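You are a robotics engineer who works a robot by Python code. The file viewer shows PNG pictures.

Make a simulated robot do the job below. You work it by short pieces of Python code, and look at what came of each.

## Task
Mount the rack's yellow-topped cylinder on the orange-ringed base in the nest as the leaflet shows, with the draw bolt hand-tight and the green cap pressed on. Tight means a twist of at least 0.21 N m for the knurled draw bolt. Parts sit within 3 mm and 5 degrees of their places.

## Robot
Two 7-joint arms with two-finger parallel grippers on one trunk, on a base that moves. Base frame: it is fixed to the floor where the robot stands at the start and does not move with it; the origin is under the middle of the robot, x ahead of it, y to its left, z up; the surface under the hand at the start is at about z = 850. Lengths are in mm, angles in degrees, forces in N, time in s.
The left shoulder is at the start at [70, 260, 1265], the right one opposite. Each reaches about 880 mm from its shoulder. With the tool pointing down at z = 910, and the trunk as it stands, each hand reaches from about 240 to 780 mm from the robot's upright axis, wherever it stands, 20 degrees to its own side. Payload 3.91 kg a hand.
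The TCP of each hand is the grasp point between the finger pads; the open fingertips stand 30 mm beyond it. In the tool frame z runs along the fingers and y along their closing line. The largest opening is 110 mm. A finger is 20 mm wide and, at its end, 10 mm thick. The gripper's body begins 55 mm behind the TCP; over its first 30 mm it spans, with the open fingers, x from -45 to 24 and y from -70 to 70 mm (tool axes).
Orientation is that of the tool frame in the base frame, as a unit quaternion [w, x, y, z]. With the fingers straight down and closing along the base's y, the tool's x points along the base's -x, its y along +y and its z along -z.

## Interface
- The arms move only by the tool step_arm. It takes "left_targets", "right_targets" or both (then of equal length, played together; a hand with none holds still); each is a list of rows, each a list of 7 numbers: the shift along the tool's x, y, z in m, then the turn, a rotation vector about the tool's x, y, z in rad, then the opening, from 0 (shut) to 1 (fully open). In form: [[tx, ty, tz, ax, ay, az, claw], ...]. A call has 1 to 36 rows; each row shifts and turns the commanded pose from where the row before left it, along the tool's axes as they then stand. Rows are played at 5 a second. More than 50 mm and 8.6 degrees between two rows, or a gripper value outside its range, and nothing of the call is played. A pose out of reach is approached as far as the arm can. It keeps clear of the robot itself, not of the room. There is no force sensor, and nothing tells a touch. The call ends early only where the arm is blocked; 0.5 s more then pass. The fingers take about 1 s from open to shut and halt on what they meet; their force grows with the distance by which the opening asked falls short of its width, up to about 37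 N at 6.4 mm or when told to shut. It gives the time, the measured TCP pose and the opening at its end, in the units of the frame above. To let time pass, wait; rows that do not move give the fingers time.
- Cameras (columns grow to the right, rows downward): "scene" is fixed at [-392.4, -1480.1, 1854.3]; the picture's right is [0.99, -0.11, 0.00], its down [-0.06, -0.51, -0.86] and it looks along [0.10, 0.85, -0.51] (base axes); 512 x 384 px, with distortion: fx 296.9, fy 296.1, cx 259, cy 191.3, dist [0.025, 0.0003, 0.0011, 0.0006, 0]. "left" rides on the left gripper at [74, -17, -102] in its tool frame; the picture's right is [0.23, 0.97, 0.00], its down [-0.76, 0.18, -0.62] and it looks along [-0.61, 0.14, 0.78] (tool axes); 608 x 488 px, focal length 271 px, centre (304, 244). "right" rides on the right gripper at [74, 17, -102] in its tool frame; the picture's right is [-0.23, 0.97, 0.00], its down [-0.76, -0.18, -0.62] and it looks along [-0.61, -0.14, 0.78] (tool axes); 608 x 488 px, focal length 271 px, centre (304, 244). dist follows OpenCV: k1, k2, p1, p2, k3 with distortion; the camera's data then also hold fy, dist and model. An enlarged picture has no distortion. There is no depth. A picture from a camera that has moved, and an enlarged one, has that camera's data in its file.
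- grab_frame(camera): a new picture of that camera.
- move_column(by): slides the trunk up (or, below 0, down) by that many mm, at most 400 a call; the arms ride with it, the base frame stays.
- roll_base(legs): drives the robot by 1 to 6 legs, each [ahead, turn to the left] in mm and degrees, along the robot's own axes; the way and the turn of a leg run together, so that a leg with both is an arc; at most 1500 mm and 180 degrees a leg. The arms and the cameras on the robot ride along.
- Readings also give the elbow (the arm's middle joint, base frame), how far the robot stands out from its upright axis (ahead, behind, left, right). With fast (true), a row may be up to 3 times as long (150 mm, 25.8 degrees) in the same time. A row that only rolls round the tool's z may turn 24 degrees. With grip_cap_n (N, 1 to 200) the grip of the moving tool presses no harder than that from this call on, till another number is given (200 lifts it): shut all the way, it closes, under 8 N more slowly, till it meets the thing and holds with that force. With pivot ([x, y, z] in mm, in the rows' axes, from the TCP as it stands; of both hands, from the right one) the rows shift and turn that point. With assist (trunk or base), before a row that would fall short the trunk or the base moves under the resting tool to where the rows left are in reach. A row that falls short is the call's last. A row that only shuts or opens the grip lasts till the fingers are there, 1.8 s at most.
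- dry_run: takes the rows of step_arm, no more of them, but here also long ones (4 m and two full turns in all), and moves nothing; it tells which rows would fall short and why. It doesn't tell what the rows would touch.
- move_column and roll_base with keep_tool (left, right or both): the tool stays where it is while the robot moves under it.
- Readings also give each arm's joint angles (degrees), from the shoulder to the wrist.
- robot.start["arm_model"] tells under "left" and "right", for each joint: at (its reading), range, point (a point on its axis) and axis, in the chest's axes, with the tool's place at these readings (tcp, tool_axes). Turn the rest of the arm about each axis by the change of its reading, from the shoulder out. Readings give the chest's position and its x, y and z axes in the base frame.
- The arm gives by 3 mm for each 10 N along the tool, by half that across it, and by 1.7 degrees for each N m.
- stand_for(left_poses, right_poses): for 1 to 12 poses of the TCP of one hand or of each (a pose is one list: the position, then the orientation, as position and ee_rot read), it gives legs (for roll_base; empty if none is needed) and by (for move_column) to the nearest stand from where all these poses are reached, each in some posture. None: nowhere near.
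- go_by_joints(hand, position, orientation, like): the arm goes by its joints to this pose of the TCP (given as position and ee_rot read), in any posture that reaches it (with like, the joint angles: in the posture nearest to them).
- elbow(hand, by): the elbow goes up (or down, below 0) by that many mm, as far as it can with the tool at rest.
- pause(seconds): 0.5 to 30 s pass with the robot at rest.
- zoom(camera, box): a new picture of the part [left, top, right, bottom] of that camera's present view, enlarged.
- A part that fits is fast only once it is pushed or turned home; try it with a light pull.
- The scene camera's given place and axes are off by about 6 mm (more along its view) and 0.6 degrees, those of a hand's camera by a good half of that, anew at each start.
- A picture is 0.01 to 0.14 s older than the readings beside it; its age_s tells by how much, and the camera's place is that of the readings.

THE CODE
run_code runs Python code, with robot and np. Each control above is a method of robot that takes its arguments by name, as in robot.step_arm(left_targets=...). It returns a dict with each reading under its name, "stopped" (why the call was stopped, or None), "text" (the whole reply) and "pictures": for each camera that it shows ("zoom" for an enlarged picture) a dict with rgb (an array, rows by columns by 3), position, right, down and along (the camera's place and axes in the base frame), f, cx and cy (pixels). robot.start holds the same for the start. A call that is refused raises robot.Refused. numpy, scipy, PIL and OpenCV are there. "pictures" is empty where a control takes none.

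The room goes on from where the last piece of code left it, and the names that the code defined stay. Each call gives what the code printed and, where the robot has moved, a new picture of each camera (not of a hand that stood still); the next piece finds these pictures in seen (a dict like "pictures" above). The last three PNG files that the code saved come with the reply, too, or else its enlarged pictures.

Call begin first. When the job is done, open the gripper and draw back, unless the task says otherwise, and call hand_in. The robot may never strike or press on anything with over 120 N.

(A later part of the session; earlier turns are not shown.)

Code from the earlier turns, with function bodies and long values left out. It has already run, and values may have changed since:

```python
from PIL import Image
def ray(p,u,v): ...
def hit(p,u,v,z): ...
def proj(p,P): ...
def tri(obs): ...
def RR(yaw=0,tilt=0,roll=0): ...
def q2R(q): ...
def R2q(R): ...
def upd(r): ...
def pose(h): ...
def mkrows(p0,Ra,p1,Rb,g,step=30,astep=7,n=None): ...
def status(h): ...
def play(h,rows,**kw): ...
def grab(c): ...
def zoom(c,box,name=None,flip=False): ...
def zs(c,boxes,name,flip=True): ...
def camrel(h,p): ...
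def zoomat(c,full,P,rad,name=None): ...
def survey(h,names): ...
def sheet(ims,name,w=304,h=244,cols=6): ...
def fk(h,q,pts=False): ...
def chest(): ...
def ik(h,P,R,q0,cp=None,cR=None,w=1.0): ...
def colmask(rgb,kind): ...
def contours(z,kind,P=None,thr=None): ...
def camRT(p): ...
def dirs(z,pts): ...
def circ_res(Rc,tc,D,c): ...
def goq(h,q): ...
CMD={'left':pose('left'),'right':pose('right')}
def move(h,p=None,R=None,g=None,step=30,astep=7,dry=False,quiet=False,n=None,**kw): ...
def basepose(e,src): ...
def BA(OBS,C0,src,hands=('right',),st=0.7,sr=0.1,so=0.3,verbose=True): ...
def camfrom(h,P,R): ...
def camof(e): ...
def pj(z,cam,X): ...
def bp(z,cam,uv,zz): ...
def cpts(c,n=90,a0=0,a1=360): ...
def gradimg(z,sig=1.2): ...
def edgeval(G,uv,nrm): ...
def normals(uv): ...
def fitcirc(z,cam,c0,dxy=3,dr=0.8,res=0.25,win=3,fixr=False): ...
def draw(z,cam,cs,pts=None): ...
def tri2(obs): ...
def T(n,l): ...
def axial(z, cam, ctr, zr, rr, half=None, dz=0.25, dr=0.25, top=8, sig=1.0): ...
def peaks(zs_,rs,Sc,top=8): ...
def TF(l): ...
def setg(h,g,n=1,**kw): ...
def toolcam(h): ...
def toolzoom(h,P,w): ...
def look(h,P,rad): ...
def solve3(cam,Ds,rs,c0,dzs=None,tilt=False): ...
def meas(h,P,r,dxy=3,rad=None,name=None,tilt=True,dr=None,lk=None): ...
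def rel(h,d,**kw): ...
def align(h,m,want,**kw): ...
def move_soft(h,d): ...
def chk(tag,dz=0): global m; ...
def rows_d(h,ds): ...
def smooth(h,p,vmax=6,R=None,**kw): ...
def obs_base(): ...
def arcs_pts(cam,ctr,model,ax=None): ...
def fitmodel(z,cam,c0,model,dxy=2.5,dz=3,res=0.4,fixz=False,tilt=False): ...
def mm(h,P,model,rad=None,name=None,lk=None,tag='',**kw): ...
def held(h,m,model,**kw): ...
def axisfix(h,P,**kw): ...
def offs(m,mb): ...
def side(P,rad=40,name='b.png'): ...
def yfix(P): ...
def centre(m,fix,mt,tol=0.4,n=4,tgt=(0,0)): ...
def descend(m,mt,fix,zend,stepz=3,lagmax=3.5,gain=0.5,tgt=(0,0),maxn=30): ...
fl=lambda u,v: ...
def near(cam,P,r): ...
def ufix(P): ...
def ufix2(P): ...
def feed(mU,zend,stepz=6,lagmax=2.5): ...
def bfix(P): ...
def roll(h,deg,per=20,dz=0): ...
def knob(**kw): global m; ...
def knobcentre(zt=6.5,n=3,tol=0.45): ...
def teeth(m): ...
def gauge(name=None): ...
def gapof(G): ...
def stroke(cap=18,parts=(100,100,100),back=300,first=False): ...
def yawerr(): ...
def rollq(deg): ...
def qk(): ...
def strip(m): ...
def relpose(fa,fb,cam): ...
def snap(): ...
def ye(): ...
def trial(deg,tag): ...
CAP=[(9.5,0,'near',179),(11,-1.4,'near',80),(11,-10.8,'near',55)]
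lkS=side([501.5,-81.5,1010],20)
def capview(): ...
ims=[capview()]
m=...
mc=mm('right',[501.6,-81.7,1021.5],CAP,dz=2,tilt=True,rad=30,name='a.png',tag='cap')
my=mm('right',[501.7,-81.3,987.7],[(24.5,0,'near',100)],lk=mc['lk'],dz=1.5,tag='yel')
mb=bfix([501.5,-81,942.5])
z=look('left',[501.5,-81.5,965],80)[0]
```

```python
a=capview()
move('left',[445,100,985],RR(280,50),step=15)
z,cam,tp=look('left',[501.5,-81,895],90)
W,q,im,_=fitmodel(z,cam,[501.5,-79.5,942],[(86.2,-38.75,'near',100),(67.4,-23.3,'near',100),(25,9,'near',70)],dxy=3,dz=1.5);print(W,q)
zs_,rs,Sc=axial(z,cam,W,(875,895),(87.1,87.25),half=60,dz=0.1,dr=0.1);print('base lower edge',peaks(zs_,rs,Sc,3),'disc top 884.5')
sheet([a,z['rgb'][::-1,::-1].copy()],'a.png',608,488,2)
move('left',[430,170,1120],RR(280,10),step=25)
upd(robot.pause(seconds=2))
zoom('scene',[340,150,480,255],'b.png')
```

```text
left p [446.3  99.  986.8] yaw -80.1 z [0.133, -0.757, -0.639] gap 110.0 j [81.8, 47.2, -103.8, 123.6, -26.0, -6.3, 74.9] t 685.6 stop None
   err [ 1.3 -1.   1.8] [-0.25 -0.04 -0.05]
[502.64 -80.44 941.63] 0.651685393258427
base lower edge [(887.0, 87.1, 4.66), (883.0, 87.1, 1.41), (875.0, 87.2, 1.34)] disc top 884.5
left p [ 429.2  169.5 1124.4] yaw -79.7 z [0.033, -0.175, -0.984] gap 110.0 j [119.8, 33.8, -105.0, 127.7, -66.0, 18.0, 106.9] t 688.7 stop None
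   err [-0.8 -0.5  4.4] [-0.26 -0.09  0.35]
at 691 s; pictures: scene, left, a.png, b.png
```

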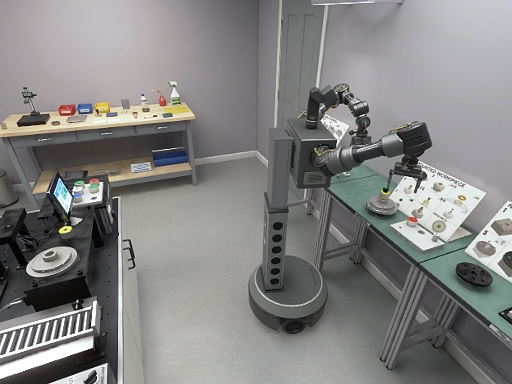

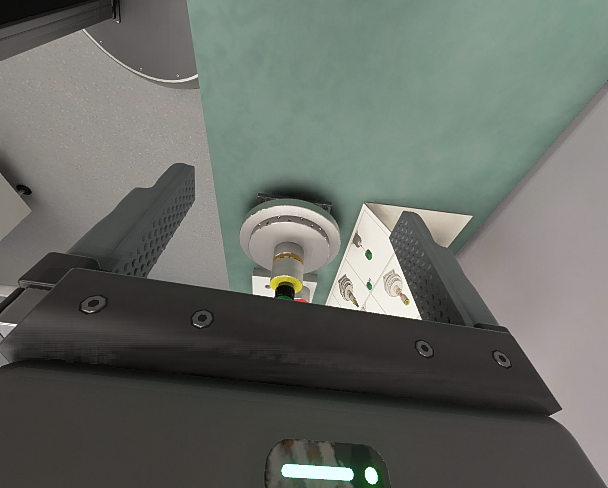

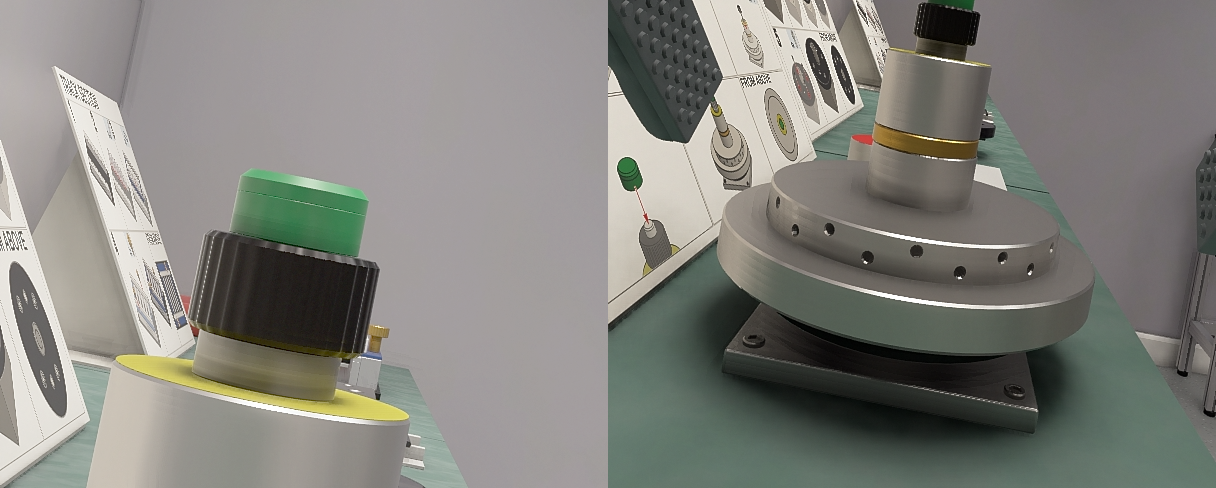

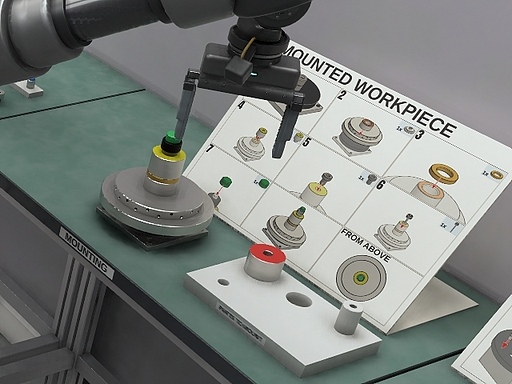

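Request:
hand_in()

```text
Handed in.
```

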